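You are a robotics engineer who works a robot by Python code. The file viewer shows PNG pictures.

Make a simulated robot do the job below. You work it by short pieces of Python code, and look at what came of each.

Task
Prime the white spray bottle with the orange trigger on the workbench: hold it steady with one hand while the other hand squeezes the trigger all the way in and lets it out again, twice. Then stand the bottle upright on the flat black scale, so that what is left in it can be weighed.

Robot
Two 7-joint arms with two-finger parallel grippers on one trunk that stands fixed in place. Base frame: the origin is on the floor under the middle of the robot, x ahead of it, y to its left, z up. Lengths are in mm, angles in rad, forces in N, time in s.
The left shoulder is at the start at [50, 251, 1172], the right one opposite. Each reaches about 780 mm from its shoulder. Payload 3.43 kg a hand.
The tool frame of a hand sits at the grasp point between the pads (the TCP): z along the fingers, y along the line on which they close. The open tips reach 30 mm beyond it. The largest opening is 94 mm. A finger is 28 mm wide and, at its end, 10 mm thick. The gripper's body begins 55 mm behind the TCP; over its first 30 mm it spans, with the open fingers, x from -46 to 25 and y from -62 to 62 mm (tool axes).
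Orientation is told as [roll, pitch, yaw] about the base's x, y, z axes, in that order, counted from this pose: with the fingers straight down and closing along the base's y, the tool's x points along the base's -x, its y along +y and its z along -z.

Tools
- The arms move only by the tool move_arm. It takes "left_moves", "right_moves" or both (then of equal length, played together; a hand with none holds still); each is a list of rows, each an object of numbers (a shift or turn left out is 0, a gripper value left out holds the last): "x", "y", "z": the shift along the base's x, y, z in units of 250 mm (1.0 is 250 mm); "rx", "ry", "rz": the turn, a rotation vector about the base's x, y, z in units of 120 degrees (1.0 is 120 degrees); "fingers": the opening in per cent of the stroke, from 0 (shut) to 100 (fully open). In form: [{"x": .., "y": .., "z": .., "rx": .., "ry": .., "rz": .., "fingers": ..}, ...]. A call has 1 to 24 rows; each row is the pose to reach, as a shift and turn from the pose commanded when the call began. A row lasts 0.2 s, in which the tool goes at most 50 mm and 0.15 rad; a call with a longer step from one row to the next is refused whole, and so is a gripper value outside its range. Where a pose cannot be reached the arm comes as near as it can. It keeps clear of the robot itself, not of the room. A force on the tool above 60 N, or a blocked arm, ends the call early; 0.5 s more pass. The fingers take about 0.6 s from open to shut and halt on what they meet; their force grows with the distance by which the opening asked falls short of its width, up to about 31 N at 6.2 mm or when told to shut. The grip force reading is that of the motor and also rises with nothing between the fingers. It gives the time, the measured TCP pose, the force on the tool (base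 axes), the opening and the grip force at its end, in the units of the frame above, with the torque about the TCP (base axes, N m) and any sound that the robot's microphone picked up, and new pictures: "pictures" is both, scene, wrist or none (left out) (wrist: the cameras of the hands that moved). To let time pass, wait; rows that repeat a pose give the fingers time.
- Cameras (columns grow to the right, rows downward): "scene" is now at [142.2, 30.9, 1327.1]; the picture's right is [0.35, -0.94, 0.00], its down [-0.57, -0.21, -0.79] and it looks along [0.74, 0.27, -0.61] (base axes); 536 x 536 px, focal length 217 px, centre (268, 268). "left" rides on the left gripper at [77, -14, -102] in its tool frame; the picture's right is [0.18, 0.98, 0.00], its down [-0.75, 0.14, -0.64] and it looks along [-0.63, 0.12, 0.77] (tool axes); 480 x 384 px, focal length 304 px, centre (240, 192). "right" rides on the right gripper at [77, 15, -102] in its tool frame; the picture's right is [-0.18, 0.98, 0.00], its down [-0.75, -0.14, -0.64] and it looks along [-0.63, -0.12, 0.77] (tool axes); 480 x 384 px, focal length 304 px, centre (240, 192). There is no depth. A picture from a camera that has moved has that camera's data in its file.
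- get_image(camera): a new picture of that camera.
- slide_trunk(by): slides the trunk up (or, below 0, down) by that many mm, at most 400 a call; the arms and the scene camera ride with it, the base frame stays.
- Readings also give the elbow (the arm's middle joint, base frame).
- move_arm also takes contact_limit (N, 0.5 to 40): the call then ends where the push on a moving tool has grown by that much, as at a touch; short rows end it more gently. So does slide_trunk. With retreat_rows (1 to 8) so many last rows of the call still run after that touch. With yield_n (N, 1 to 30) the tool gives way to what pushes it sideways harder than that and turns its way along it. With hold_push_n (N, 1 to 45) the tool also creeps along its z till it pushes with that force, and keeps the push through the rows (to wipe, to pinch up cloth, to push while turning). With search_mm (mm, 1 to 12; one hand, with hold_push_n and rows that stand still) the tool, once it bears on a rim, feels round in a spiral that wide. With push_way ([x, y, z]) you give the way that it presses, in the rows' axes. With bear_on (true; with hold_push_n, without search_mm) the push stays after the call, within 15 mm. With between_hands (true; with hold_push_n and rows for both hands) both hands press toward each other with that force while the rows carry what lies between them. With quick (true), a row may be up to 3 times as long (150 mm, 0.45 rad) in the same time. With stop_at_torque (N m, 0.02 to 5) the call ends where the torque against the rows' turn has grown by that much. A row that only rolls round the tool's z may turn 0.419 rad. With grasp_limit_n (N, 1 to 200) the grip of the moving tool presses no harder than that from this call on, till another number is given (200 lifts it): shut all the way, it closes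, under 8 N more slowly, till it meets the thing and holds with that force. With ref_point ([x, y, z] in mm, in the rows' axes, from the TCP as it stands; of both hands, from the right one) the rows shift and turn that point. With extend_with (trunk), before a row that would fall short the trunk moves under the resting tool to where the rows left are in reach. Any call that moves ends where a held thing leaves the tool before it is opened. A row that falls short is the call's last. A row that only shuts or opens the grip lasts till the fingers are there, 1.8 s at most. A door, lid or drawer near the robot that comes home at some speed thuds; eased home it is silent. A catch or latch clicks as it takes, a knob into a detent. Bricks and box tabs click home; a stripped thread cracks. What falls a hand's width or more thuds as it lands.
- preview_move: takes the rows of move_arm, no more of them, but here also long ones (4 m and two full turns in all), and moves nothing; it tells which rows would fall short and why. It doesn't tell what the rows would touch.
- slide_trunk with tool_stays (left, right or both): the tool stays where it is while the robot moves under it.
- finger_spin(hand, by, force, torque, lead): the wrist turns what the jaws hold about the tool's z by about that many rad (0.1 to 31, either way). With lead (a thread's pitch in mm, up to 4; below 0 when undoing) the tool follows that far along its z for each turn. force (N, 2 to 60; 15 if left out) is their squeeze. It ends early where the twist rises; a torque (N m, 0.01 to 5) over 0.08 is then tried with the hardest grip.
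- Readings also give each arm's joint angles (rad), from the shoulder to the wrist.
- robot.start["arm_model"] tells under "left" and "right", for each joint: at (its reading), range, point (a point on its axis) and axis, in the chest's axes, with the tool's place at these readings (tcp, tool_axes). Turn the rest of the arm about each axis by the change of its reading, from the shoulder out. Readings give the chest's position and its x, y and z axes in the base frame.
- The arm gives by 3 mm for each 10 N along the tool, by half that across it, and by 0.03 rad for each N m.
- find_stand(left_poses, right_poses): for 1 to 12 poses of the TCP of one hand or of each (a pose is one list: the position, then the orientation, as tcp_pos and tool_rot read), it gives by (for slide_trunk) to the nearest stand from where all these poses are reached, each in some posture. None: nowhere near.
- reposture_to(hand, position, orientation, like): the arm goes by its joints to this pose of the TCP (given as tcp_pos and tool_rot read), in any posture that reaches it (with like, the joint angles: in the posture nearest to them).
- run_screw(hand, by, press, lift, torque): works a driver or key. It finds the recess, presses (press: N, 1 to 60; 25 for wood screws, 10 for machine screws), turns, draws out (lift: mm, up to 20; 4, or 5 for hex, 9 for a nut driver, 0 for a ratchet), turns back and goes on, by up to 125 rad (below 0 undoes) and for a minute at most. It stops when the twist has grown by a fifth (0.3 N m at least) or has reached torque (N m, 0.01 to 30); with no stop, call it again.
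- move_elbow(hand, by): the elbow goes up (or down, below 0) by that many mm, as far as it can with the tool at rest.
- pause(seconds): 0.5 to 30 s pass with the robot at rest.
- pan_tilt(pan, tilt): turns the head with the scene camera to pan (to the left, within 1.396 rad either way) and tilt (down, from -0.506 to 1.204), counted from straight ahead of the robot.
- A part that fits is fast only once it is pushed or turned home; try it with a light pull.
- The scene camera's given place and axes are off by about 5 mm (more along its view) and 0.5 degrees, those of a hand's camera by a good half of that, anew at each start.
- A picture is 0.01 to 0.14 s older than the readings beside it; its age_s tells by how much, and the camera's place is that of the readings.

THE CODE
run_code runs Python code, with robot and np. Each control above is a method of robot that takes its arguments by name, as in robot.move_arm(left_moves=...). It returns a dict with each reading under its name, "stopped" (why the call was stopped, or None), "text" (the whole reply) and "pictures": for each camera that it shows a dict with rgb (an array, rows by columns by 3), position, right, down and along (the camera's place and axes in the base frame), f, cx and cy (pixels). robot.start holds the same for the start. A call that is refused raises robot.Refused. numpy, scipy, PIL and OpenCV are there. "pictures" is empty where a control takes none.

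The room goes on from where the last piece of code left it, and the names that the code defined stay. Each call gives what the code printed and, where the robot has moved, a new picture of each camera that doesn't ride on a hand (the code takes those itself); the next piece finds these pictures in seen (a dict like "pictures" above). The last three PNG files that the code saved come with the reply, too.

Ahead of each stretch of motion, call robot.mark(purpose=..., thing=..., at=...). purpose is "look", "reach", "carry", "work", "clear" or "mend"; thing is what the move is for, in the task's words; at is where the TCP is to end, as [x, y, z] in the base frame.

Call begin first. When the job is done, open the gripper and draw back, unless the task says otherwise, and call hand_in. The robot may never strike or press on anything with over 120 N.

Request:
begin()

```text
The code runs in /workdir/runs/start0.
time: 0.0
left_tcp_pos: [337.1, 222.8, 1207.3]
left_tool_rot: [0.0, 0.0, 0.002]
left_force: [0.5, -0.3, -0.1]
left_ft_torque: [-0.02, -0.01, 0.0]
left_finger_gap: 93.9
left_gripper_force: 0.1
left_joint angles: [-0.545, 2.33, 1.124, 1.932, -0.833, 1.676, -2.14]
left_elbow: [168.6, 456.4, 1351.4]
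right_tcp_pos: [398.5, -63.7, 1232.9]
right_tool_rot: [0.001, 0.0, 0.0]
right_force: [-0.3, -0.3, -0.3]
right_ft_torque: [0.0, -0.02, 0.02]
right_finger_gap: 94.2
right_gripper_force: 0.0
right_joint angles: [2.063, 0.278, -1.384, 1.431, -1.119, 1.929, -1.859]
right_elbow: [304.1, -313.9, 1310.9]
trunk travel left (down, up): [-387.0, 45.0]
chest position: [-0.3, 0.2, 1171.4]
chest axes: [[1.0, 0.0, 0.0], [0.0, 1.0, 0.0], [0.0, 0.0, 1.0]]
head pan, tilt: [0.353, 0.658]
at 0 s; pictures: scene
```

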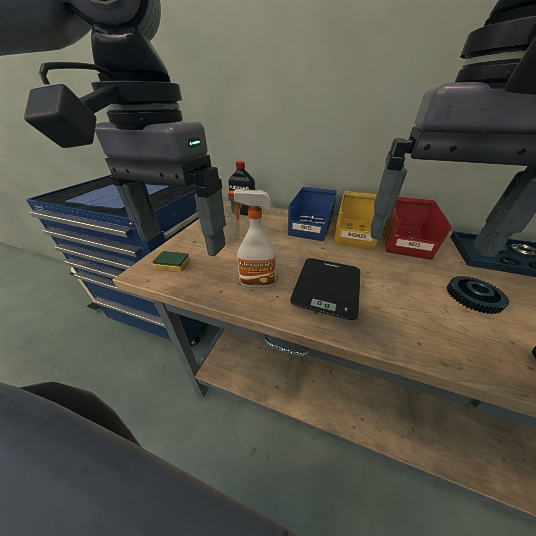

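```python
from PIL import Image
import json
print({k:v for k,v in robot.start.items() if k not in('pictures','text')})
p=robot.start['pictures']['scene']
print({k:v for k,v in p.items() if k!='rgb'})
def save(p,name,box=None,s=1):
    im=Image.fromarray(np.asarray(p['rgb']).astype(np.uint8))
    if box: im=im.crop(box)
    im=im.resize((int(im.width*s),int(im.height*s)),Image.LANCZOS)
    im.save(name)
S0=p
save(p,'s0.png',(190,140,390,340),5)
L0=robot.get_image(camera='left')['pictures']['left']
R0=robot.get_image(camera='right')['pictures']['right']
save(L0,'l0.png',None,2);save(R0,'r0.png',None,2)
for q in (L0,R0): print({k:v for k,v in q.items() if k!='rgb'})
```

```text
{'stopped': None, 'time': 0.0, 'left_tcp_pos': [337.1, 222.8, 1207.3], 'left_tool_rot': [0.0, 0.0, 0.002], 'left_force': [0.5, -0.3, -0.1], 'left_ft_torque': [-0.02, -0.01, 0.0], 'left_finger_gap': 93.9, 'left_gripper_force': 0.1, 'left_joint angles': [-0.545, 2.33, 1.124, 1.932, -0.833, 1.676, -2.14], 'left_elbow': [168.6, 456.4, 1351.4], 'right_tcp_pos': [398.5, -63.7, 1232.9], 'right_tool_rot': [0.001, 0.0, 0.0], 'right_force': [-0.3, -0.3, -0.3], 'right_ft_torque': [0.0, -0.02, 0.02], 'right_finger_gap': 94.2, 'right_gripper_force': 0.0, 'right_joint angles': [2.063, 0.278, -1.384, 1.431, -1.119, 1.929, -1.859], 'right_elbow': [304.1, -313.9, 1310.9], 'trunk travel left (down, up)': [-387.0, 45.0], 'chest position': [-0.3, 0.2, 1171.4], 'chest axes': [[1.0, 0.0, 0.0], [0.0, 1.0, 0.0], [0.0, 0.0, 1.0]], 'head pan, tilt': [0.353, 0.658], 'arm_model': {'left': {'at': [-0.54524, 2.33019, 1.12364, 1.9319, -0.83322, 1.67552, -2.1396], 'range': [[-1.15192, 2.96706], [-0.40143, 2.56563], [-2.56563, 2.56563], [0.03491, 2.51327], [-2.86234, 2.86234], [-2.00713, 2.00713], [-3.00197, 3.00197]], 'point': [[50.0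, 186.7, 0.0], [50.0, 251.1, 0.0], [81.9, 315.9, 52.6], [170.4, 454.6, 181.9], [231.6, 386.6, 205.0], [336.8, 222.7, 225.6], [336.8, 222.7, 170.6]], 'axis': [[0.0, -1.0, 0.0], [0.855, 0.0, -0.5187], [-0.3571, -0.7253, -0.5886], [0.6083, 0.2976, -0.7358], [-0.537, 0.837, -0.1054], [0.8416, 0.54, 0.0003], [-0.0007, 0.0005, 1.0]], 'slides': [False, False, False, False, False, False, False], 'tcp': [336.9, 222.6, 35.6], 'tool_axes': [[-1.0, -0.0017, -0.0007], [-0.0017, 1.0, -0.0005], [0.0007, -0.0005, -1.0]]}, 'right': {'at': [2.06263, 0.27821, -1.38317, 1.43169, -1.11841, 1.92911, -1.85808], 'range': [[-1.15192, 2.96706], [-0.40143, 2.56563], [-2.56563, 2.56563], [0.03491, 2.51327], [-2.86234, 2.86234], [-2.00713, 2.00713], [-3.00197, 3.00197]], 'point': [[50.0, -186.7, 0.0], [50.0, -251.1, 0.0], [125.7, -275.7, 40.5], [305.2, -314.0, 140.9], [346.1, -239.4, 181.6], [398.2, -63.6, 250.5], [398.2, -63.5, 195.5]], 'axis': [[0.0, -1.0, 0.0], [0.4722, 0.0, -0.8815], [0.8476, -0.2747, 0.454], [-0.5091, -0.1793, 0.8418], [0.2659, 0.8974, 0.352], [-0.9588, 0.2841, 0.0], [0.0004, 0.0014, -1.0]], 'slides': [False, False, False, False, False, False, False], 'tcp': [398.3, -63.3, 60.5], 'tool_axes': [[-1.0, 0.0008, -0.0004], [0.0008, 1.0, 0.0014], [0.0004, 0.0014, -1.0]]}}}
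{'position': array([ 142.2,   30.9, 1327.1]), 'right': array([ 0.3458, -0.9383,  0.    ]), 'down': array([-0.5738, -0.2115, -0.7912]), 'along': array([ 0.7424,  0.2736, -0.6116]), 'f': 217.4, 'cx': 268.0, 'cy': 268.0, 'age_s': 0.033}
{'position': array([ 259.2,  207.6, 1310.1]), 'right': array([-1.849e-01,  9.828e-01, -6.000e-04]), 'down': array([0.7531, 0.142 , 0.6424]), 'along': array([ 0.6314,  0.1184, -0.7663]), 'f': 304.4, 'cx': 240.0, 'cy': 192.0, 'age_s': 0.024}
{'position': array([ 320.5,  -49.2, 1334.4]), 'right': array([0.1852, 0.9827, 0.0029]), 'down': array([ 0.7531, -0.1439,  0.6419]), 'along': array([ 0.6312, -0.1168, -0.7667]), 'f': 304.4, 'cx': 240.0, 'cy': 192.0, 'age_s': 0.042}
at 0 s; pictures: s0.png, l0.png, r0.png
```

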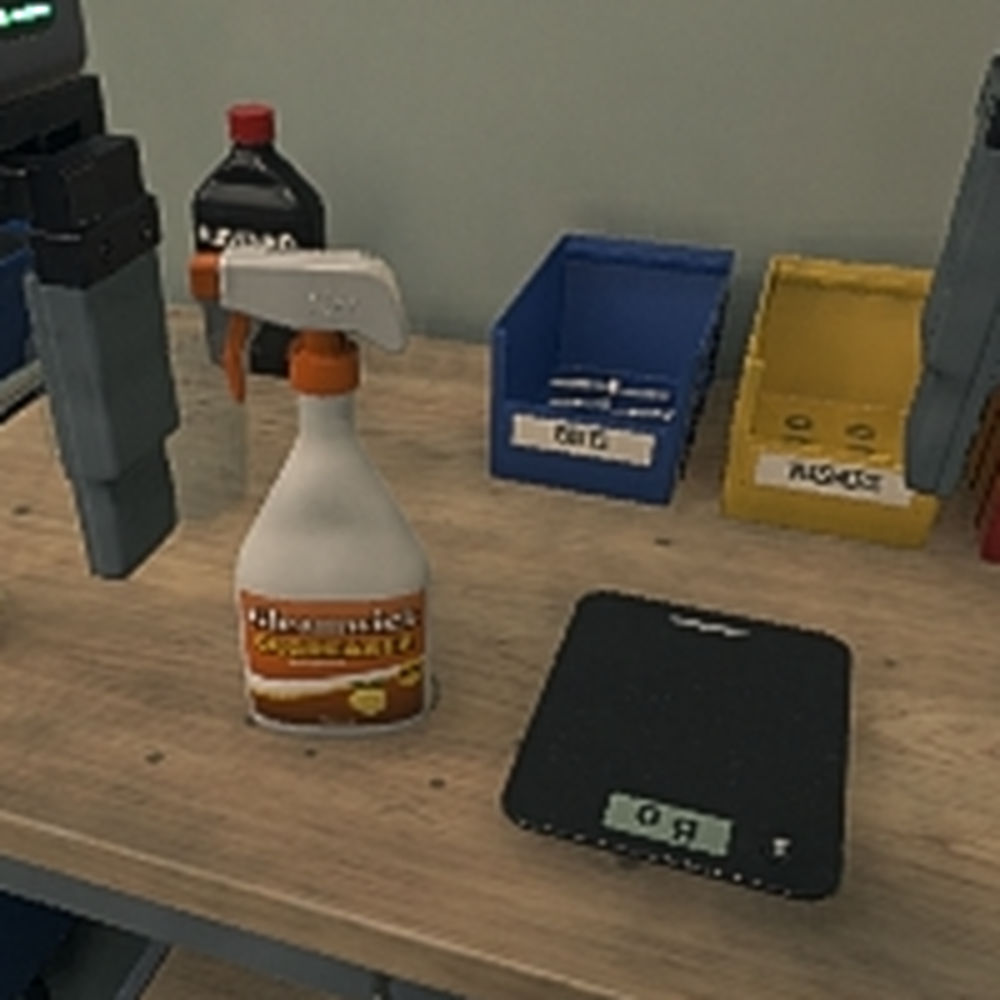

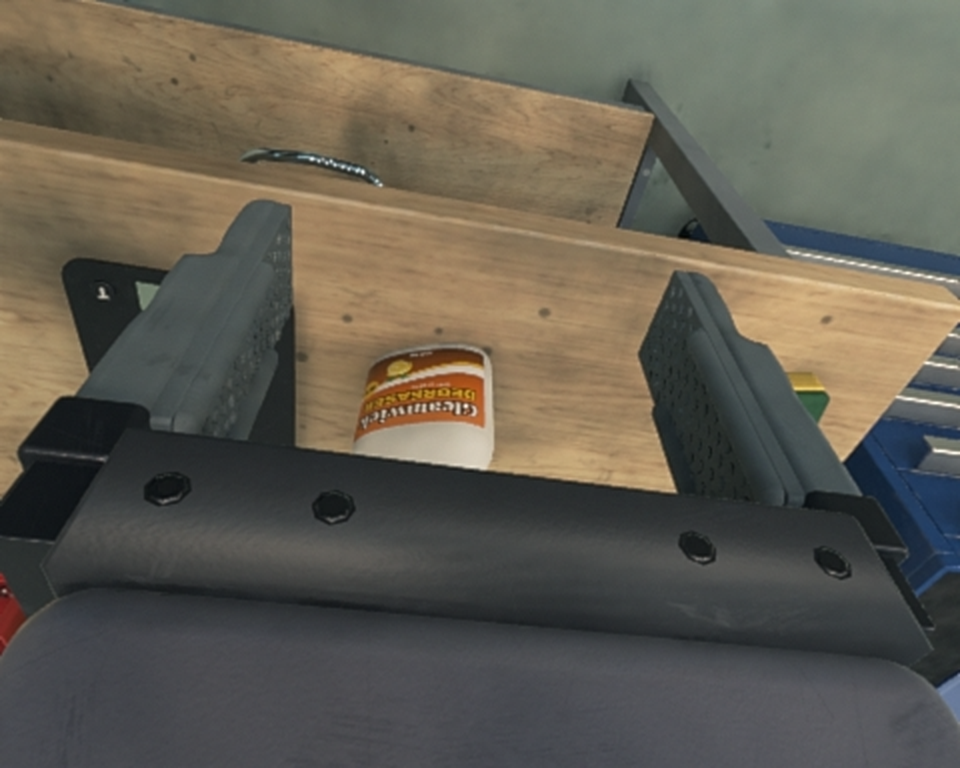

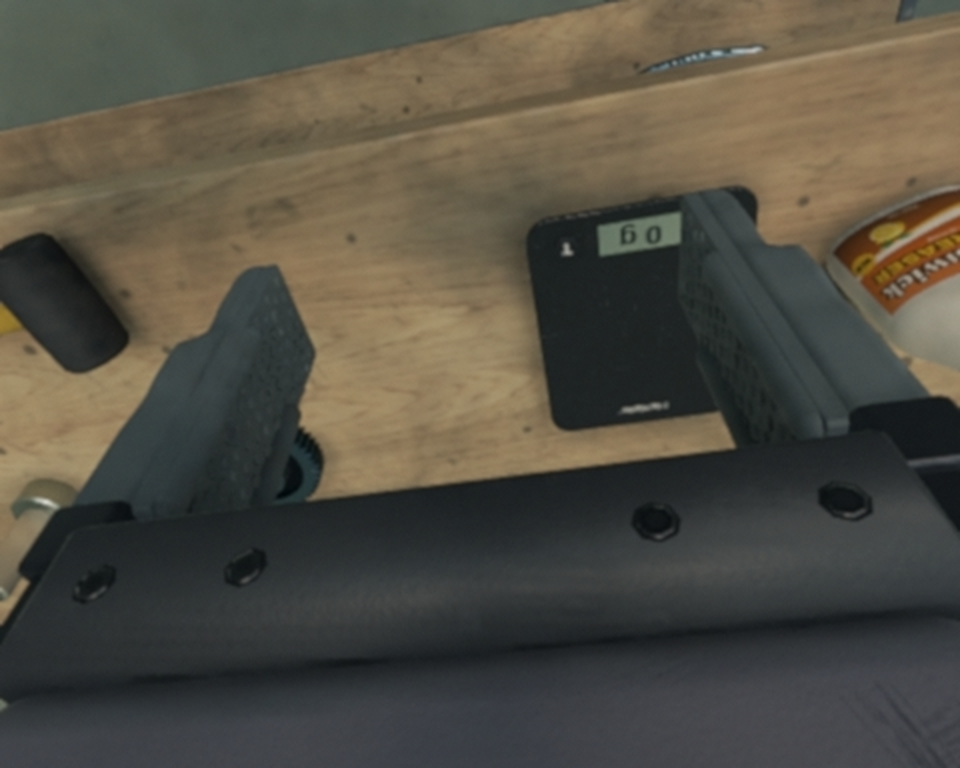

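```python
def ray(p,u,v):
    d=np.array(p['along'])+np.array(p['right'])*(u-p['cx'])/p['f']+np.array(p['down'])*(v-p['cy'])/p['f']
    return np.array(p['position'],float),d/np.linalg.norm(d)
def tri(*obs):
    A=np.zeros((3,3));b=np.zeros(3);rs=[]
    for p,u,v in obs:
        o,d=ray(p,u,v);M=np.eye(3)-np.outer(d,d);A+=M;b+=M@o;rs.append((o,d))
    X=np.linalg.solve(A,b)
    return X.round(1),[round(float(np.linalg.norm(np.cross(X-o,d))),1) for o,d in rs]
def onz(p,u,v,z):
    o,d=ray(p,u,v);return (o+d*(z-o[2])/d[2]).round(1)
def proj(p,X):
    r=np.array(X,float)-p['position'];z=r@p['along']
    return np.array([p['cx']+p['f']*(r@p['right'])/z,p['cy']+p['f']*(r@p['down'])/z])
s=lambda u,v:(S0,190+u/5,140+v/5)
l=lambda u,v:(L0,u/2,v/2)
r=lambda u,v:(R0,u/2,v/2)
print(tri(s(154,758),l(544,312)))
print(tri(s(311,752),l(438,330),r(911,182)))
print(tri(s(437,783),l(347,318),r(803,201)))
print('scale btn',tri(s(781,848),l(103,292),r(567,248)))
print('scale logo',tri(s(709,625),r(643,408)))
print('lemon',tri(s(368,699),l(399,368),r(886,233)))
save(S0,'s0.png',(215,175,295,295),8)
save(S0,'s1.png',None,2)
```

```text
(array([511., 307., 903.]), [0.9, 0.9])
(array([545.6, 226.8, 902.8]), [0.4, 0.7, 1.0])
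(array([547.7, 153. , 901.6]), [0.1, 0.0, 0.1])
scale btn (array([544. , -23.9, 921. ]), [1.1, 0.8, 0.9])
scale logo (array([720.2,  30.8, 918.7]), [1.1, 1.1])
lemon (array([566.6, 200.1, 932.8]), [0.2, 0.7, 0.7])
at 0 s; pictures: s0.png, s1.png
```

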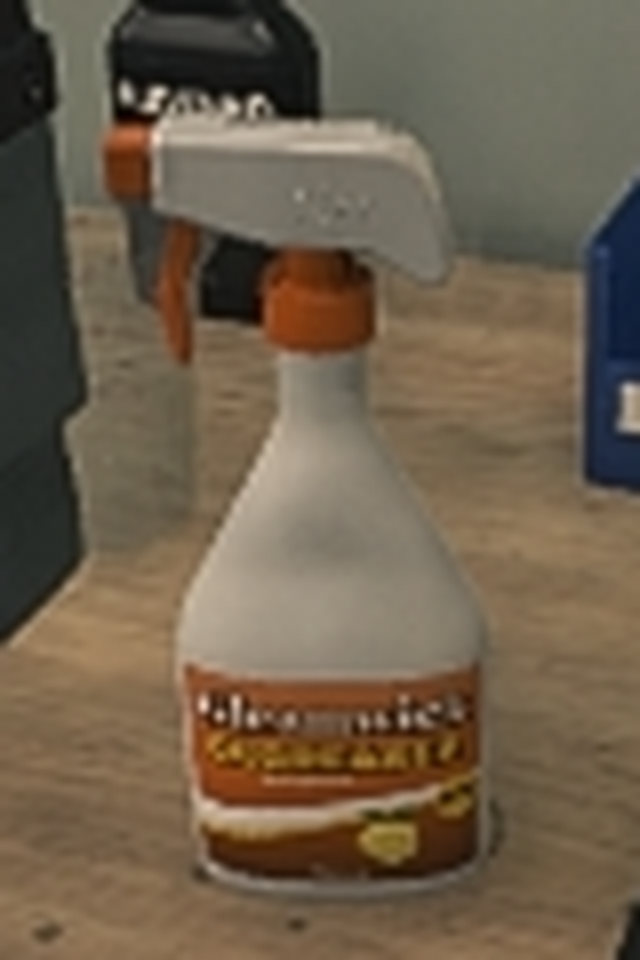

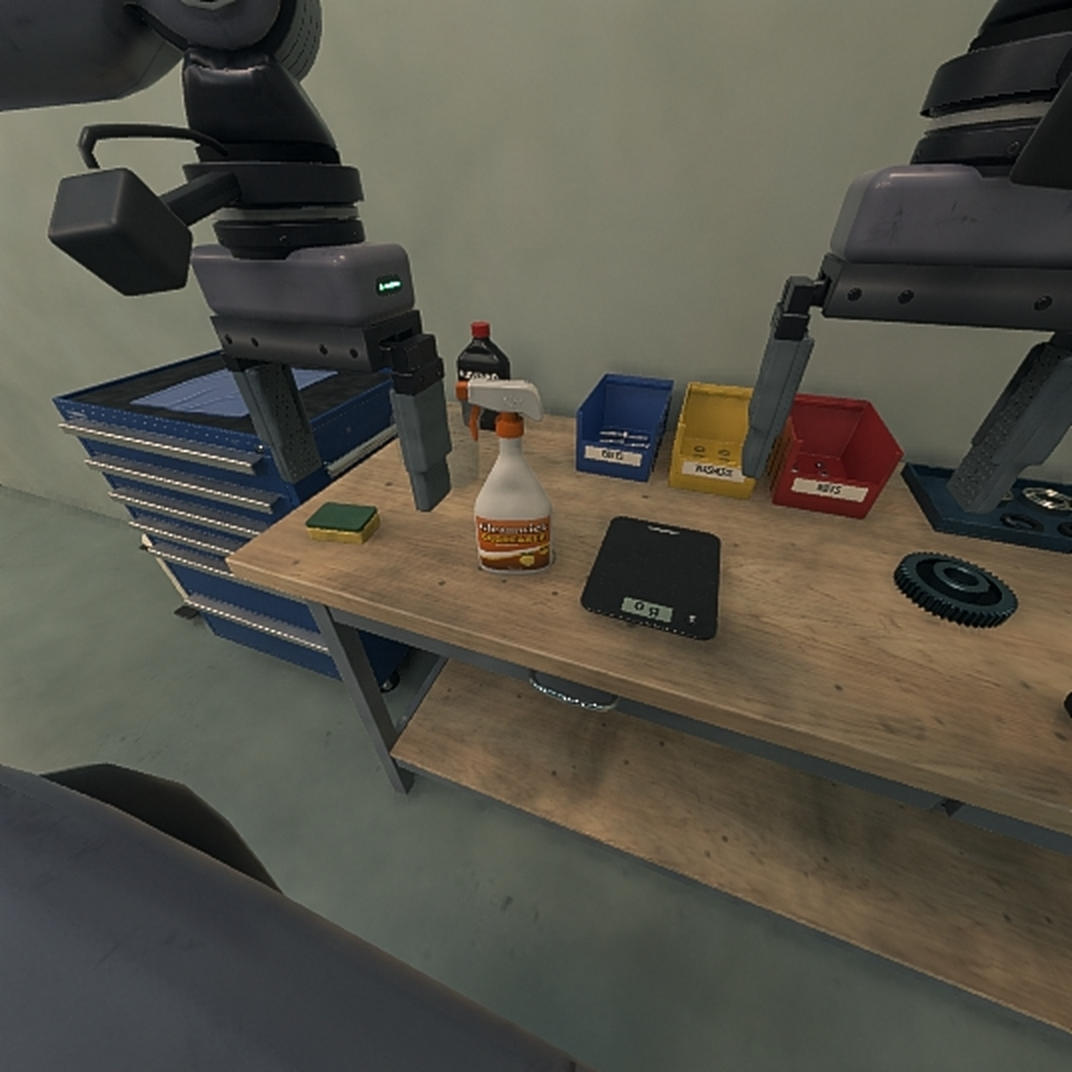

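```python
def avg(cam,n=8):
    ps=[robot.get_image(camera=cam)['pictures'][cam] for _ in range(n)]
    q=dict(ps[-1]);q['rgb']=np.mean([np.asarray(p['rgb'],float) for p in ps],0);return q
S0=avg('scene',8);L0=avg('left',4);R0=avg('right',4)
save(S0,'s0.png',(200,150,300,300),7)
save(L0,'l0.png',(150,150,270,250),8)
save(R0,'r0.png',(380,70,480,200),7)
print(robot.get_image(camera='scene')['text'])
```

```text
taken
at 0 s; pictures: s0.png, l0.png, r0.png
```

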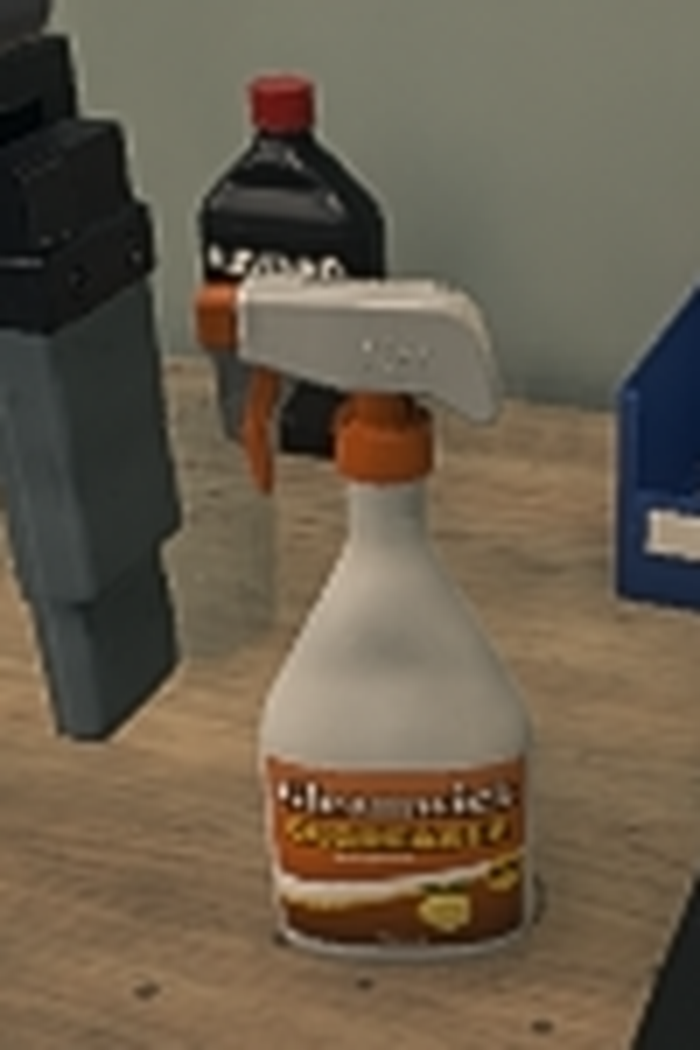

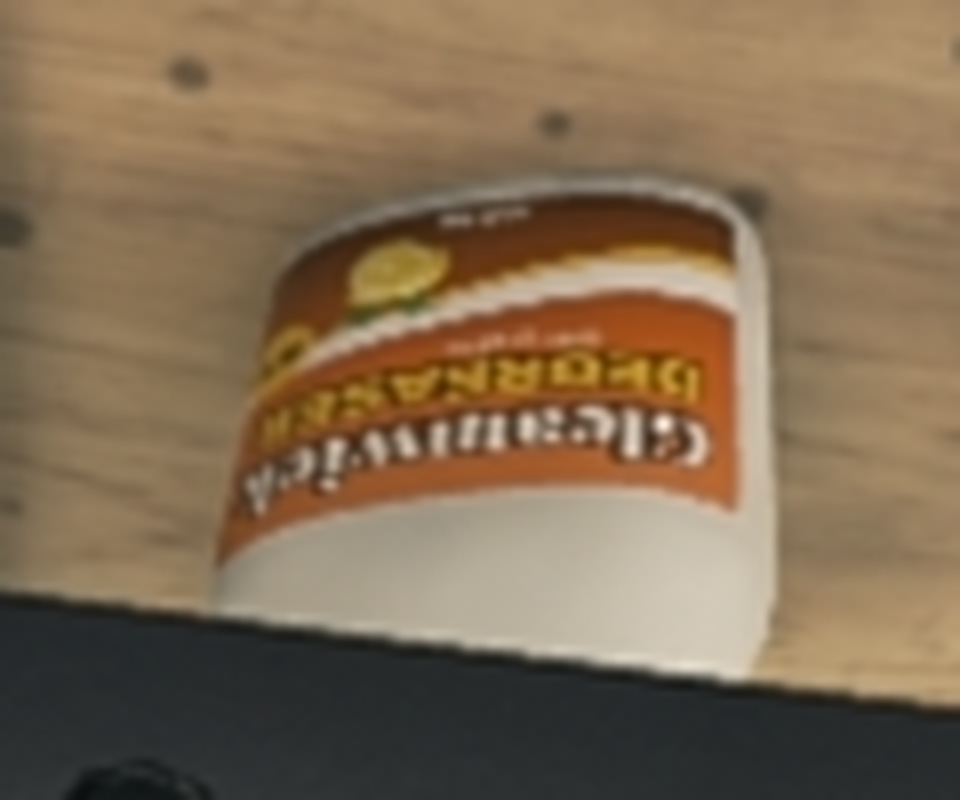

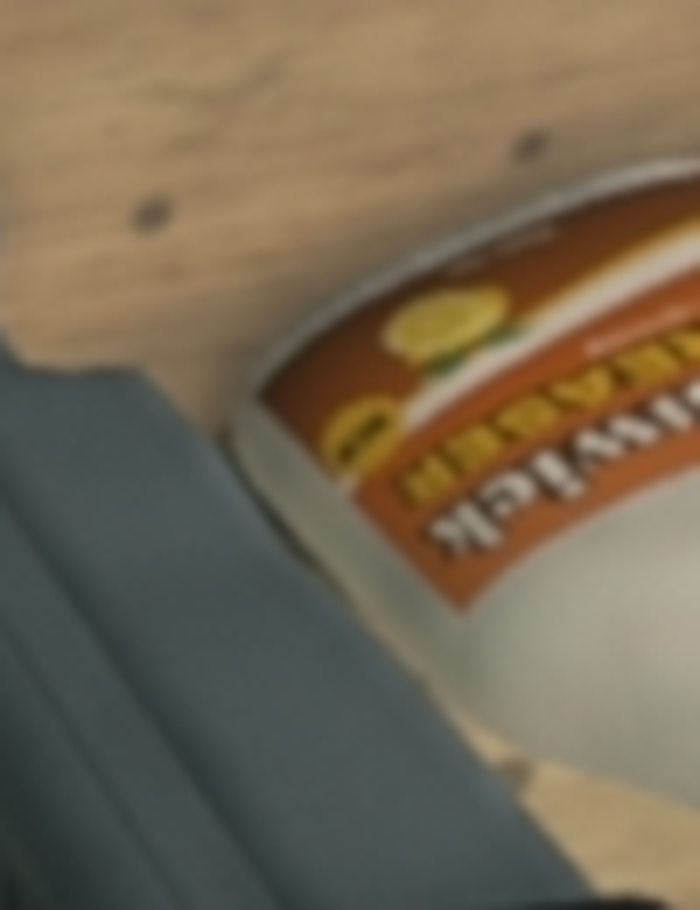

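```python
s=lambda u,v:(S0,200+u/7,150+v/7)
l=lambda u,v:(L0,150+u/8,150+v/8)
r=lambda u,v:(R0,380+u/7,70+v/7)
print('TL',tri(s(266,757),l(738,510)))
print('TR',tri(s(526,757),r(465,612)))
print('BL',tri(s(285,930),l(735,225)))
print('BR',tri(s(522,932),r(258,398)))
print('ml',tri(s(402,938),l(486,217),r(503,250)))
print('lemon',tri(s(444,910),l(397,272),r(445,322)))
print('knots',tri(s(364,984),l(555,124),r(531,147)),tri(s(542,1026),l(188,73),r(152,214)))
for uv in [(275,265),(320,225),(400,198),(500,182),(600,175),(680,182),(730,200),(760,235)]: print(onz(*l(*uv),904))
for uv in [(232,420),(270,340),(400,260),(550,195),(690,157)]: print('r',onz(*r(*uv),904))
print('glass',onz(*s(225,655),902),onz(*s(275,620),902),onz(*s(180,660),902))
print('oil',onz(*s(300,455),902))
for uv in [(581,605),(716,640),(720,534),(612,516)]: print('scale',onz(S0,uv[0]/2,uv[1]/2,920))
for uv in [(228,558),(1070,810),(307,540),(365,542),(380,525),(577,470),(648,480),(671,490),(750,498),(955,590)]: print('t',onz(S0,uv[0]/2,uv[1]/2,902))
```

```text
TL (array([554.4, 266.5, 998.4]), [0.5, 0.5])
TR (array([588.3, 176. , 998.9]), [1.3, 1.3])
BL (array([558.4, 267.6, 908.8]), [1.3, 1.3])
BR (array([591.6, 177.5, 908.6]), [2.0, 2.0])
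ml (array([559.1, 216.2, 919.6]), [0.8, 0.3, 1.0])
lemon (array([565.7, 200.3, 933.1]), [0.4, 0.4, 0.7])
knots (array([546.3, 227.7, 902. ]), [0.9, 0.5, 1.0]) (array([547.7, 153. , 901.9]), [0.3, 0.0, 0.2])
[592.  173.8 904. ]
[579.5 182.3 904. ]
[569.4 198.1 904. ]
[561.4 218.  904. ]
[555.8 238.  904. ]
[554.5 254.5 904. ]
[557.2 265.6 904. ]
[565.  273.5 904. ]
r [600.7 177.3 904. ]
r [581.7 182.1 904. ]
r [567.3 206.1 904. ]
r [557.9 233.8 904. ]
r [554.6 260.2 904. ]
glass [752.  398.6 902. ] [794.7 390.  902. ] [739.2 418.7 902. ]
oil [997.3 471.2 902. ]
scale [521.7 109.8 920. ]
scale [522.6 -53.2 920. ]
scale [739.1 -51.1 920. ]
scale [729.1 115.3 920. ]
t [447.8 636.  902. ]
t [ 450.6 -356.6  902. ]
t [523.4 556.9 902. ]
t [550.9 467.7 902. ]
t [597.  473.3 902. ]
t [887.8 218.8 902. ]
t [897.3  80.2 902. ]
t [875.4  34.6 902. ]
t [ 896.7 -102.1  902. ]
t [ 743.7 -362.5  902. ]
at 0 s; pictures: none, as the robot has not moved
```

```python
ang=np.radians(20.4)
n=np.array([-np.sin(ang),np.cos(ang),0]);m=np.array([np.cos(ang),np.sin(ang),0])
def onplane(p,u,v,C,mm=None):
    mm=m if mm is None else mm
    o,d=ray(p,u,v);return o+d*((C-o)@mm)/(d@mm)
pts={'noz_tip_top':(197,290),'noz_tip_bot':(197,345),'shroud_front_top':(242,290),'shroud_front_bot':(242,358),'top_back':(455,292),'back_mid':(490,350),'back_bot':(497,412),'trig_top_front':(250,372),'trig_mid_front':(245,430),'trig_tip':(265,490),'trig_mid_back':(272,430),'collarL':(335,445),'collarR':(433,445),'collar_botL':(338,468),'neckL':(350,510),'neckR':(427,510),'neck2L':(347,545),'neck2R':(430,545),'shL':(262,720),'shR':(533,720),'botL':(277,920),'botR':(535,920)}
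for hd in (25,32):
    C=np.array([561,218,902.])+hd*m
    print(C)
    for k,uv in pts.items():
        X=onplane(*s(*uv),C);print(' ',k,round((X-C)@n,1),round(X[2]-902,1))
```

```text
[584.43204974 226.71430118 902.        ]
  noz_tip_top 57.1 265.5
  noz_tip_bot 59.0 247.9
  shroud_front_top 42.9 265.5
  shroud_front_bot 45.0 243.6
  top_back -24.2 264.8
  back_mid -35.3 246.2
  back_bot -37.8 225.3
  trig_top_front 42.8 239.0
  trig_mid_front 46.3 219.1
  trig_tip 41.4 197.5
  trig_mid_back 37.3 219.1
  collarL 16.5 213.8
  collarR -16.4 213.7
  collar_botL 16.0 205.5
  neckL 12.7 190.0
  neckR -13.9 189.9
  neck2L 14.4 176.6
  neck2R -14.7 176.6
  shL 50.6 103.1
  shR -52.5 102.9
  botL 52.9 2.1
  botR -55.7 1.8
[590.99302366 229.15430551 902.        ]
  noz_tip_top 58.3 263.2
  noz_tip_bot 60.3 245.4
  shroud_front_top 44.0 263.2
  shroud_front_bot 46.0 241.0
  top_back -24.1 262.5
  back_mid -35.4 243.6
  back_bot -37.9 222.4
  trig_top_front 43.8 236.3
  trig_mid_front 47.4 216.1
  trig_tip 42.5 194.2
  trig_mid_back 38.2 216.1
  collarL 17.2 210.7
  collarR -16.2 210.7
  collar_botL 16.7 202.3
  neckL 13.3 186.6
  neckR -13.7 186.5
  neck2L 15.1 173.0
  neck2R -14.5 173.0
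  shL 51.7 98.4
  shR -52.8 98.2
  botL 54.1 -4.0
  botR -56.0 -4.3
at 0 s; pictures: none, as the robot has not moved
```

```python
from scipy.spatial.transform import Rotation as Rot, Slerp
R_def=np.array([[-1,0,0],[0,1,0],[0,0,-1.]])
Z=np.array([0,0,1.])
def R_of(rpy): return Rot.from_euler('xyz',rpy).as_matrix()@R_def
def rpy_of(R): return Rot.from_matrix(R@R_def.T).as_euler('xyz')
def frame(z,x):
    z=np.array(z,float);z/=np.linalg.norm(z);x=np.array(x,float);x=x-z*(x@z);x/=np.linalg.norm(x)
    return np.column_stack([x,np.cross(z,x),z])
cmd={h:[np.array(robot.start[h+'_tcp_pos'],float),R_of(robot.start[h+'_tool_rot'])] for h in('left','right')}
def row(h,P,R,f=None):
    d=(np.array(P)-cmd[h][0])/250;rv=Rot.from_matrix(R@cmd[h][1].T).as_rotvec()/np.radians(120)
    o=dict(x=d[0],y=d[1],z=d[2],rx=rv[0],ry=rv[1],rz=rv[2]);o={k:float(v) for k,v in o.items()}
    if f is not None:o['fingers']=float(f)
    return o
def ease(N,a=0.25):
    t=(np.arange(N)+.5)/N;v=np.minimum(1,np.minimum(t,1-t)/a);return np.cumsum(v)/v.sum()
def path(h,P,R,N,via=None,a=0.25):
    P0,R0_=cmd[h];sl=Slerp([0,1],Rot.from_matrix([R0_,R]));out=[]
    for t in ease(N,a):
        t=min(t,1)
        X=(1-t)*P0+t*np.array(P) if via is None else (1-t)**2*P0+2*t*(1-t)*np.array(via)+t*t*np.array(P)
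        out.append((X,sl(t).as_matrix()))
    return out
C=np.array([561,218,902.])+29*m
pit=np.radians(8)
RL=frame(-n*np.cos(pit)-Z*np.sin(pit),Z)
PLg=C+12*n+66*Z
PLpre=PLg-RL[:,2]*105
RRd=frame(m,-Z);RRu=frame(m,Z)
PRg=C+15*n+204*Z
PRpre=PRg-90*m
print(C,PLg,PLpre,PRg,PRpre)
lp=path('left',PLpre,RL,22)
for nm,RR in(('down',RRd),('up',RRu)):
    rp=path('right',PRpre,RR,22)
    o=robot.preview_move(left_moves=[row('left',*q) for q in lp]+[row('left',PLg,RL)],right_moves=[row('right',*q) for q in rp]+[row('right',PRg,RR)])
    print(nm,o)
    print(robot.find_stand(left_poses=[list(PLg)+list(rpy_of(RL)),[640,42,1000]+list(rpy_of(RL))],right_poses=[list(PRg)+list(rpy_of(RR))]*2)['text'])
```

```text
[588.1811777  228.10858937 902.        ] [583.99831313 239.35597325 968.        ] [547.75443747 336.81281793 982.6131756 ] [ 582.95259699  242.16781921 1106.        ] [ 498.59721793  210.79633496 1106.        ]
down {'stopped': None, 'text': "left hand would fall short: row 18, 19, 20, 21, 22, 23 (row 18: joint 1, 2 at its end (1 is at the shoulder); short by 12.0 mm and 0.087 rad; another posture of the arm reaches the last pose; with extend_with the robot looks for a place from which the rows are in reach)\nright hand would fall short: row 18, 19, 20, 21, 22, 23 (row 18: the arm would meet the robot's body; short by 5.0 mm and 0.017 rad; no clear posture reaches the last pose from here; it does with the tool turned by [0.0, 0.0, 0.524] rad about the base axes; with extend_with the robot looks for a place from which the rows are in reach)", 'left hand would fall short': 'row 18, 19, 20, 21, 22, 23 (row 18: joint 1, 2 at its end (1 is at the shoulder); short by 12.0 mm and 0.087 rad; another posture of the arm reaches the last pose; with extend_with the robot looks for a place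 from which the rows are in reach)', 'right hand would fall short': "row 18, 19, 20, 21, 22, 23 (row 18: the arm would meet the robot's body; short by 5.0 mm and 0.017 rad; no clear posture reaches the last pose from here; it does with the tool turned by [0.0, 0.0, 0.524] rad about the base axes; with extend_with the robot looks for a place from which the rows are in reach)", 'pictures': {}}
solution.py:74: UserWarning: Gimbal lock detected. Setting third angle to zero since it is not possible to uniquely determine all angles.
by: None
up {'stopped': None, 'text': "left hand would fall short: row 18, 19, 20, 21, 22, 23 (row 18: joint 1, 2 at its end (1 is at the shoulder); short by 12.0 mm and 0.07 rad; another posture of the arm reaches the last pose; with extend_with the robot looks for a place from which the rows are in reach)\nright hand would fall short: row 21, 23 (row 21: the arm would meet the robot's body; short by 6.0 mm and 0.052 rad; no clear posture reaches the last pose from here; it does with the tool turned by [0.0, 0.0, 0.524] rad about the base axes; with extend_with the robot looks for a place from which the rows are in reach)", 'left hand would fall short': 'row 18, 19, 20, 21, 22, 23 (row 18: joint 1, 2 at its end (1 is at the shoulder); short by 12.0 mm and 0.07 rad; another posture of the arm reaches the last pose; with extend_with the robot looks for a place from which the rows are in reach)', 'right hand would fall short': "row 21, 23 (row 21: the arm would meet the robot's body; short by 6.0 mm and 0.052 rad; no clear posture reaches the last pose from here; it does with the tool turned by [0.0, 0.0, 0.524] rad about the base axes; with extend_with the robot looks for a place from which the rows are in reach)", 'pictures': {}}
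by: None
at 0 s; pictures: scene
```

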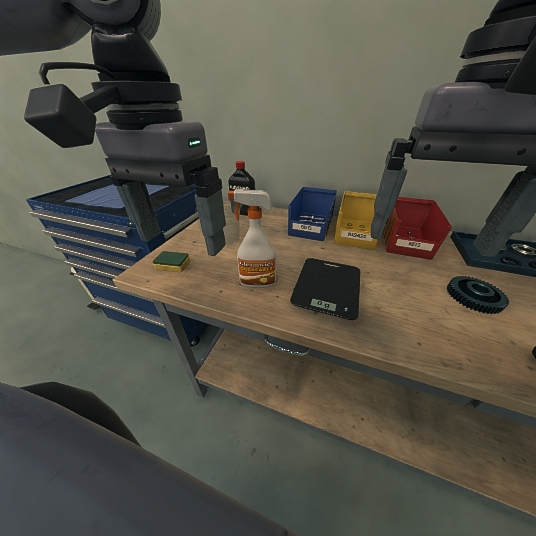

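```python
import warnings;warnings.filterwarnings('ignore')
def nm_(deg):
    a=np.radians(deg);return np.array([-np.sin(a),np.cos(a),0]),np.array([np.cos(a),np.sin(a),0])
def RLf(deg,pit=pit):
    n_,m_=nm_(deg);return frame(-n_*np.cos(pit)-Z*np.sin(pit),Z)
for dz in (100,150,200,250):
    up=Z*dz
    lp=path('left',PLpre+up,RL,16)
    rows=[row('left',*q) for q in lp]+[row('left',PLg+up,RL),row('left',PLg+up+40*Z,RL),row('left',np.array([550,110,1010])+up,RLf(30)),row('left',np.array([640,42,1010])+up,RLf(30)),row('left',np.array([640,42,985])+up,RLf(30))]
    print(dz,robot.preview_move(left_moves=rows)['text'][:260])
for dz in (150,):
  for hd in (20,30,40):
    for xy in ((570,160),(560,110),(560,60)):
        n_,m_=nm_(hd)
        P=np.array([*xy,902+40+204+dz])+15*n_
        for nm,RR in(('down',frame(m_,-Z)),('up',frame(m_,Z))):
            rp=path('right',P-80*m_,RR,20)
            print(dz,hd,xy,nm,robot.preview_move(right_moves=[row('right',*q) for q in rp]+[row('right',P,RR)])['text'][:170])
```

```text
100 left hand would fall short: row 20, 21 (row 20: joint 1, 2 at its end (1 is at the shoulder); short by 62.0 mm and 0.0 rad; another posture of the arm reaches the last pose; with extend_with the robot looks for a place from which the rows are in reach)
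150 left hand would fall short: row 20, 21 (row 20: joint 1, 2 at its end (1 is at the shoulder); short by 44.0 mm and 0.0 rad; another posture of the arm reaches the last pose; with extend_with the robot looks for a place from which the rows are in reach)
200 left hand would fall short: row 20, 21 (row 20: joint 1, 2 at its end (1 is at the shoulder); short by 35.0 mm and 0.0 rad; another posture of the arm reaches the last pose; with extend_with the robot looks for a place from which the rows are in reach)
250 left hand would fall short: row 20, 21 (row 20: joint 1, 2 at its end (1 is at the shoulder); short by 34.0 mm and 0.0 rad; another posture of the arm reaches the last pose; with extend_with the robot looks for a place from which the rows are in reach)
150 20 (570, 160) down every row is in reach
150 20 (570, 160) up every row is in reach
150 20 (560, 110) down every row is in reach
150 20 (560, 110) up every row is in reach
150 20 (560, 60) down every row is in reach
150 20 (560, 60) up every row is in reach
150 30 (570, 160) down every row is in reach
150 30 (570, 160) up every row is in reach
150 30 (560, 110) down every row is in reach
150 30 (560, 110) up every row is in reach
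150 30 (560, 60) down every row is in reach
150 30 (560, 60) up every row is in reach
150 40 (570, 160) down every row is in reach
150 40 (570, 160) up every row is in reach
150 40 (560, 110) down every row is in reach
150 40 (560, 110) up every row is in reach
150 40 (560, 60) down every row is in reach
150 40 (560, 60) up every row is in reach
at 0 s; pictures: scene
```

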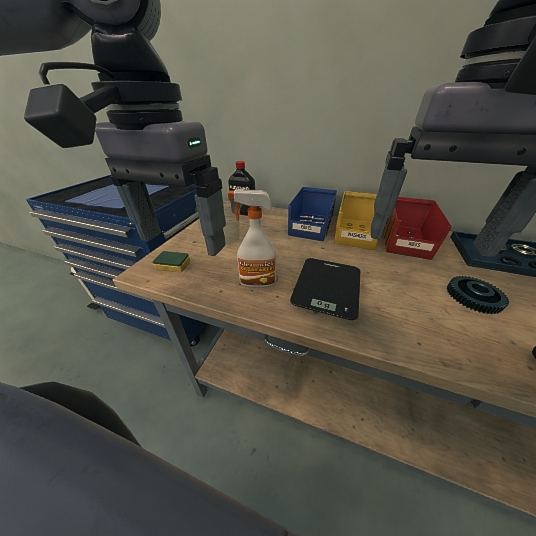

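```python
from scipy.optimize import least_squares
AM=robot.start['arm_model'];chest=np.array(robot.start['chest position'])
def fk(h,q,ch=None):
    ch=chest if ch is None else ch
    a=AM[h];R=np.eye(3);t=np.zeros(3);ps=[]
    for i in range(7):
        p=np.array(a['point'][i]);ax=np.array(a['axis'][i]);ax=ax/np.linalg.norm(ax)
        ps.append(R@p+t+ch)
        Ri=Rot.from_rotvec(ax*(q[i]-a['at'][i])).as_matrix()
        t=R@(p-Ri@p)+t;R=R@Ri
    return R@np.array(a['tcp'])+t+ch,R@np.array(a['tool_axes']).T,ps
def ik(h,P,R,q0,ez=None,ch=None):
    rg=np.array(AM[h]['range'])
    def f(q):
        X,Rr,ps=fk(h,q,ch)
        e=list(X-P)+list(300*Rot.from_matrix(Rr@R.T).as_rotvec())
        e+=list(0.3*(q-np.array(q0)))
        if ez is not None:e.append(0.1*(ps[3][2]-ez))
        return e
    o=least_squares(f,np.clip(q0,rg[:,0]+.01,rg[:,1]-.01),bounds=(rg[:,0],rg[:,1]))
    X,Rr,ps=fk(h,o.x,ch)
    return o.x,round(float(np.linalg.norm(o.fun[:6])),1),ps[3].round(0)
np.set_printoptions(precision=2,suppress=True,linewidth=150)
rng=np.random.default_rng(0)
rg=np.array(AM['left']['range'])
for nm,P,R in(('pre',PLpre,RL),('g',PLg,RL),('scale',np.array([635,42,986]),RLf(25))):
    for ez in (1000,1080,1160):
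        sols=[]
        for k in range(14):
            q0=rng.uniform(rg[:,0],rg[:,1]);q0[0]=1;q0[1]=.6
            q,e,el=ik('left',P,R,q0,ez)
            if e<2 and not any(np.abs(q-x).max()<.3 for x in sols): sols.append(q);print(nm,ez,q,e,el)
for dz in (50,100,150,200):
    for nm,RR in(('down',RRd),('up',RRu)):
        P=PRg+dz*Z
        rp=path('right',P-80*m,RR,20)
        print(dz,nm,robot.preview_move(right_moves=[row('right',*q) for q in rp]+[row('right',P,RR)])['text'][:270])
```

```text
pre 1000 [ 0.82  0.18  0.8   1.02 -2.12  2.01 -1.47] 0.2 [271. 318. 983.]
pre 1000 [ 0.64  0.71 -0.21  1.02 -1.03  1.44 -1.46] 0.0 [ 203.  441. 1000.]
pre 1000 [ 1.44  0.98 -2.    1.01 -2.86 -1.21  1.09] 1.5 [ 227.  489. 1140.]
pre 1000 [ 0.64  0.71 -0.21  1.02  2.11 -1.43  1.68] 0.0 [ 202.  442. 1000.]
pre 1000 [ 0.82  0.18  0.8   1.02  1.02 -2.01  1.67] 0.2 [271. 318. 983.]
pre 1080 [ 0.99  0.99 -1.16  1.02 -0.28  1.21 -1.77] 0.0 [ 203.  490. 1080.]
pre 1080 [ 1.59  0.17  2.32  1.01  2.13  2.01 -2.34] 1.2 [ 341.  316. 1164.]
pre 1080 [ 0.99  0.99 -1.15  1.02  2.86 -1.21  1.37] 0.0 [ 203.  490. 1080.]
pre 1160 [ 1.6   0.17  2.32  1.02 -1.02 -2.01  0.79] 0.1 [ 341.  316. 1166.]
pre 1160 [ 1.58  0.94 -2.27  1.02 -2.67 -1.24  1.01] 0.0 [ 238.  483. 1160.]
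pre 1160 [ 0.99  0.99 -1.16  1.02  2.86 -1.2   1.37] 0.7 [ 203.  491. 1081.]
pre 1160 [ 1.58  0.94 -2.28  1.02  0.47  1.24 -2.14] 0.0 [ 238.  483. 1160.]
pre 1160 [ 1.6   0.17  2.32  1.02  2.12  2.01 -2.35] 0.1 [ 341.  316. 1166.]
g 1000 [ 0.74  0.62 -0.5   1.05  2.18 -1.17  1.66] 0.0 [ 230.  416. 1000.]
g 1000 [ 0.74  0.62 -0.5   1.05 -0.96  1.17 -1.48] 0.0 [ 230.  416. 1000.]
g 1000 [ 1.38  0.81 -1.9   1.04 -2.86 -0.99  1.09] 1.2 [ 263.  454. 1123.]
g 1080 [ 1.06 -0.17  1.27  1.04  0.34 -2.01  1.4 ] 1.5 [ 311.  219. 1031.]
g 1080 [ 1.36 -0.17  1.87  1.04 -0.36 -2.01  1.06] 0.8 [ 339.  219. 1105.]
g 1080 [ 1.05  0.81 -1.26  1.05  2.86 -0.99  1.37] 0.1 [ 242.  455. 1068.]
g 1080 [ 1.12  0.83 -1.39  1.05 -0.16  0.98 -1.82] 0.0 [ 246.  457. 1080.]
g 1080 [ 1.36 -0.17  1.87  1.04  2.79  2.01 -2.08] 0.8 [ 339.  219. 1104.]
g 1080 [ 1.38  0.81 -1.91  1.05 -2.86 -0.99  1.09] 0.4 [ 263.  454. 1123.]
g 1160 [ 1.05  0.82 -1.26  1.05  2.86 -0.99  1.38] 0.8 [ 242.  455. 1069.]
g 1160 [ 1.58 -0.05  2.34  1.05  2.26  1.86 -2.31] 0.0 [ 348.  252. 1160.]
g 1160 [ 1.58  0.72 -2.35  1.05 -2.47 -1.07  0.91] 0.0 [ 283.  437. 1160.]
g 1160 [ 1.58  0.72 -2.34  1.05  0.67  1.07 -2.23] 0.0 [ 283.  437. 1160.]
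g 1160 [ 1.58 -0.05  2.34  1.05 -0.88 -1.86  0.83] 0.0 [ 348.  252. 1160.]
scale 1000 [ 1.35  0.42 -1.75  1.01 -2.86 -0.54  1.14] 1.1 [ 322.  354. 1107.]
scale 1000 [ 0.89  0.25 -0.69  1.01 -1.21  0.77 -1.28] 0.0 [ 285.  314. 1000.]
scale 1000 [ 0.89  0.26 -0.7   1.01  1.94 -0.77  1.86] 0.0 [ 286.  315. 1000.]
scale 1080 [ 1.64 -0.4   2.46  1.   -0.68 -1.42  0.94] 1.8 [ 329.  147. 1175.]
scale 1080 [ 1.23  0.42 -1.5   1.01 -0.13  0.53 -1.77] 0.0 [ 314.  355. 1080.]
scale 1080 [ 1.19  0.42 -1.4   1.01  2.86 -0.54  1.46] 0.1 [ 310.  354. 1069.]
scale 1080 [ 0.89 -0.4   0.67  1.    0.67 -1.43  1.66] 1.1 [ 276.  146. 1007.]
scale 1160 [ 1.65 -0.4   2.48  1.01 -0.69 -1.42  0.93] 0.3 [ 329.  146. 1178.]
scale 1160 [ 1.57  0.32 -2.25  1.01  0.96  0.67 -2.33] 0.0 [ 337.  331. 1159.]
scale 1160 [ 1.65 -0.4   2.47  1.01  2.45  1.42 -2.21] 0.3 [ 329.  146. 1178.]
scale 1160 [ 1.57  0.32 -2.26  1.01 -2.18 -0.67  0.81] 0.0 [ 337.  331. 1160.]
scale 1160 [ 1.19  0.42 -1.41  1.01  2.86 -0.54  1.46] 0.9 [ 311.  355. 1070.]
50 down right hand would fall short: row 16, 17, 18, 19, 20, 21 (row 16: the arm would meet the other arm; short by 17.0 mm and 0.087 rad; no clear posture reaches the last pose from here; it does with the tool turned by [0.0, 0.0, 0.524] rad about the base axes; with extend_wi
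50 up right hand would fall short: row 18, 19, 20, 21 (row 18: the arm would meet the robot's body; short by 8.0 mm and 0.07 rad; no clear posture reaches the last pose from here; it does with the tool turned by [0.0, 0.0, 0.524] rad about the base axes; with extend_with the 
100 down right hand would fall short: row 16, 17, 18, 19, 20, 21 (row 16: the arm would meet the other arm; short by 15.0 mm and 0.087 rad; no clear posture reaches the last pose from here; it does with the tool turned by [0.0, 0.0, 0.524] rad about the base axes; with extend_wi
100 up right hand would fall short: row 18, 19, 20, 21 (row 18: the arm would meet the other arm; short by 11.0 mm and 0.105 rad; no clear posture reaches the last pose from here; it does with the tool turned by [0.0, 0.0, 0.524] rad about the base axes; with extend_with the r
150 down right hand would fall short: row 16, 17, 18, 19, 20, 21 (row 16: the arm would meet the other arm; short by 12.0 mm and 0.07 rad; no clear posture reaches the last pose from here; it does with the tool turned by [0.0, 0.0, 0.524] rad about the base axes; with extend_wit
150 up right hand would fall short: row 18, 19, 20, 21 (row 18: the arm would meet the other arm; short by 12.0 mm and 0.105 rad; no clear posture reaches the last pose from here; it does with the tool turned by [0.0, 0.0, 0.524] rad about the base axes; with extend_with the r
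200 down right hand would fall short: row 17, 18, 19, 20, 21 (row 17: the arm would meet the robot's body; short by 14.0 mm and 0.07 rad; no clear posture reaches the last pose from here; with extend_with the robot looks for a place from which the rows are in reach)
200 up right hand would fall short: row 18, 19, 20, 21 (row 18: the arm would meet the other arm; short by 4.0 mm and 0.035 rad; no clear posture reaches the last pose from here; with extend_with the robot looks for a place from which the rows are in reach)
at 0 s; pictures: scene
```

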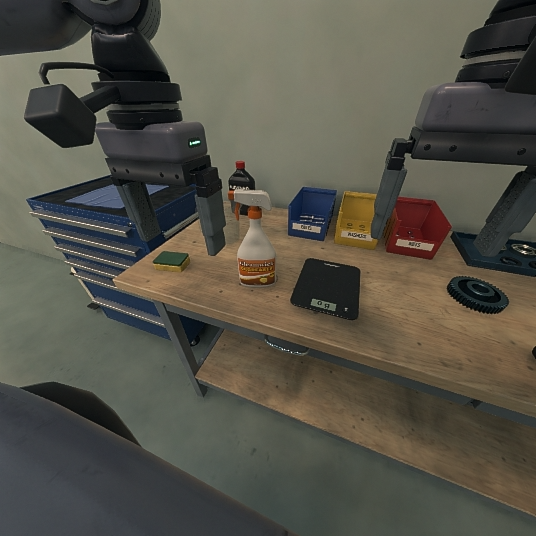

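```python
q0=np.array(AM['left']['at'])
def handpts(h,P,R,gap=94):
    pts=[]
    for sy in(-1,1):
        for x in(-14,14):
            for z,t in((30,10),(0,16),(-30,20),(-55,20)): pts.append((x,sy*(gap/2+t),z));pts.append((x,sy*gap/2,z))
        for x in(-46,25):
            for z in(-55,-85,-120): pts.append((x,sy*62,z));pts.append((x,0,z))
    cy=-14 if h=='left' else 15
    for d in np.vstack([np.eye(3),-np.eye(3)]): pts.append(np.array([85,cy,-112])+35*d)
    return np.array(pts,float)@R.T+P
def bottle_clear(pts,C=C,n=n,m=m):
    d=pts-C;a=np.maximum(np.abs(d@n)-60,0);b=np.maximum(np.abs(d@m)-31,0);c=np.maximum(d[:,2]-265,0)
    return np.sqrt(a*a+b*b+c*c).min()
for Pp in (PLpre,PLg-RL[:,2]*125+25*Z):
  for ez in (1040,):
    q1,e,el=ik('left',Pp,RL,[.8,.9,-.7,1,-.6,1.3,-1.6],ez);print(Pp,q1,e,el)
    for t in np.linspace(0,1,16):
        X,Rr,ps=fk('left',q0+t*(q1-q0));hp=handpts('left',X,Rr)
        print(round(t,2),X.round(0),Rr[:,2],'wr',ps[5].round(0),'el',ps[3].round(0),'clr',round(bottle_clear(hp)),'minz',hp[:,2].min().round(),'maxx',hp[:,0].max().round())
for uv in [(55,400),(262,457),(215,352)]: print([onz(S0,uv[0]/2,uv[1]/2,z) for z in (850,950,1000)])
```

```text
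[547.75 336.81 982.61] [ 0.77  0.89 -0.67  1.02 -0.64  1.28 -1.61] 0.0 [ 198.  475. 1040.]
0.0 [ 337.  223. 1207.] [ 0. -0. -1.] wr [ 336.  223. 1397.] el [ 170.  455. 1353.] clr 183 minz 1177.0 maxx 383.0
0.07 [ 352.  257. 1219.] [ 0.03 -0.11 -0.99] wr [ 346.  277. 1407.] el [ 146.  475. 1343.] clr 176 minz 1182.0 maxx 407.0
0.13 [ 364.  293. 1227.] [ 0.07 -0.22 -0.97] wr [ 350.  335. 1411.] el [ 124.  494. 1328.] clr 149 minz 1184.0 maxx 425.0
0.2 [ 374.  329. 1230.] [ 0.13 -0.33 -0.94] wr [ 349.  392. 1407.] el [ 105.  510. 1309.] clr 132 minz 1181.0 maxx 437.0
0.27 [ 381.  365. 1227.] [ 0.19 -0.43 -0.88] wr [ 345.  448. 1395.] el [  89.  524. 1286.] clr 130 minz 1173.0 maxx 444.0
0.33 [ 388.  399. 1218.] [ 0.25 -0.52 -0.81] wr [ 340.  498. 1373.] el [  77.  535. 1261.] clr 142 minz 1160.0 maxx 448.0
0.4 [ 394.  428. 1203.] [ 0.31 -0.61 -0.73] wr [ 336.  543. 1343.] el [  69.  543. 1233.] clr 156 minz 1143.0 maxx 455.0
0.47 [ 403.  451. 1183.] [ 0.36 -0.67 -0.65] wr [ 335.  579. 1306.] el [  67.  547. 1204.] clr 168 minz 1123.0 maxx 466.0
0.53 [ 413.  467. 1157.] [ 0.4  -0.73 -0.56] wr [ 338.  606. 1263.] el [  69.  549. 1175.] clr 179 minz 1100.0 maxx 478.0
0.6 [ 426.  475. 1129.] [ 0.42 -0.77 -0.47] wr [ 346.  622. 1218.] el [  76.  547. 1147.] clr 186 minz 1075.0 maxx 492.0
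0.67 [ 443.  473. 1099.] [ 0.44 -0.81 -0.39] wr [ 359.  627. 1173.] el [  88.  543. 1120.] clr 184 minz 1051.0 maxx 508.0
0.73 [ 462.  462. 1069.] [ 0.44 -0.84 -0.31] wr [ 378.  622. 1129.] el [ 104.  535. 1096.] clr 170 minz 1024.0 maxx 528.0
0.8 [ 483.  442. 1042.] [ 0.43 -0.87 -0.25] wr [ 400.  606. 1089.] el [ 124.  524. 1076.] clr 146 minz 996.0 maxx 549.0
0.87 [ 505.  414. 1018.] [ 0.41 -0.89 -0.2 ] wr [ 426.  582. 1055.] el [ 147.  510. 1059.] clr 112 minz 974.0 maxx 570.0
0.93 [527. 378. 998.] [ 0.38 -0.91 -0.16] wr [ 454.  551. 1028.] el [ 172.  493. 1047.] clr 72 minz 956.0 maxx 591.0
1.0 [548. 337. 983.] [ 0.35 -0.93 -0.14] wr [ 482.  513. 1009.] el [ 198.  475. 1040.] clr 29 minz 945.0 maxx 612.0
[ 540.85  355.38 1010.4 ] [ 0.73  0.9  -0.51  1.05 -0.73  1.35 -1.51] 0.0 [ 191.  479. 1040.]
0.0 [ 337.  223. 1207.] [ 0. -0. -1.] wr [ 336.  223. 1397.] el [ 170.  455. 1353.] clr 183 minz 1177.0 maxx 383.0
0.07 [ 352.  256. 1220.] [ 0.04 -0.1  -0.99] wr [ 345.  276. 1409.] el [ 146.  475. 1343.] clr 177 minz 1184.0 maxx 407.0
0.13 [ 363.  292. 1229.] [ 0.09 -0.21 -0.97] wr [ 347.  331. 1414.] el [ 125.  494. 1328.] clr 150 minz 1187.0 maxx 424.0
0.2 [ 372.  328. 1234.] [ 0.14 -0.31 -0.94] wr [ 345.  387. 1413.] el [ 105.  510. 1310.] clr 134 minz 1186.0 maxx 435.0
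0.27 [ 379.  363. 1233.] [ 0.2  -0.41 -0.89] wr [ 341.  441. 1403.] el [  89.  523. 1287.] clr 134 minz 1180.0 maxx 441.0
0.33 [ 385.  397. 1227.] [ 0.26 -0.49 -0.83] wr [ 336.  491. 1384.] el [  77.  534. 1262.] clr 145 minz 1169.0 maxx 445.0
0.4 [ 391.  426. 1214.] [ 0.31 -0.57 -0.76] wr [ 331.  535. 1358.] el [  70.  542. 1235.] clr 160 minz 1154.0 maxx 451.0
0.47 [ 398.  450. 1196.] [ 0.36 -0.64 -0.68] wr [ 329.  572. 1324.] el [  67.  547. 1207.] clr 172 minz 1136.0 maxx 461.0
0.53 [ 407.  468. 1173.] [ 0.4  -0.7  -0.59] wr [ 331.  601. 1285.] el [  68.  549. 1178.] clr 182 minz 1115.0 maxx 472.0
0.6 [ 420.  477. 1147.] [ 0.43 -0.75 -0.5 ] wr [ 339.  620. 1243.] el [  75.  548. 1150.] clr 190 minz 1093.0 maxx 485.0
0.67 [ 435.  478. 1119.] [ 0.44 -0.79 -0.42] wr [ 351.  628. 1200.] el [  86.  544. 1123.] clr 190 minz 1070.0 maxx 501.0
0.73 [ 454.  470. 1092.] [ 0.45 -0.83 -0.34] wr [ 369.  627. 1158.] el [ 101.  536. 1099.] clr 180 minz 1048.0 maxx 520.0
0.8 [ 474.  453. 1066.] [ 0.44 -0.86 -0.28] wr [ 391.  616. 1119.] el [ 120.  526. 1078.] clr 159 minz 1022.0 maxx 540.0
0.87 [ 497.  428. 1043.] [ 0.42 -0.88 -0.22] wr [ 418.  595. 1085.] el [ 142.  513. 1061.] clr 128 minz 1000.0 maxx 562.0
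0.93 [ 519.  395. 1025.] [ 0.39 -0.91 -0.17] wr [ 446.  567. 1057.] el [ 166.  497. 1048.] clr 89 minz 984.0 maxx 584.0
1.0 [ 541.  355. 1010.] [ 0.35 -0.93 -0.14] wr [ 475.  532. 1037.] el [ 191.  479. 1040.] clr 47 minz 972.0 maxx 605.0
[array([ 848.9, 1836.1,  850. ]), array([ 700.8, 1457.8,  950. ]), array([ 626.7, 1268.6, 1000. ])]
[array([783.4, 952.1, 850. ]), array([649., 759., 950.]), array([ 581.8,  662.5, 1000. ])]
[array([1400.4, 1850.9,  850. ]), array([1136.7, 1469.4,  950. ]), array([1004.8, 1278.7, 1000. ])]
at 0 s; pictures: none, as the robot has not moved
```

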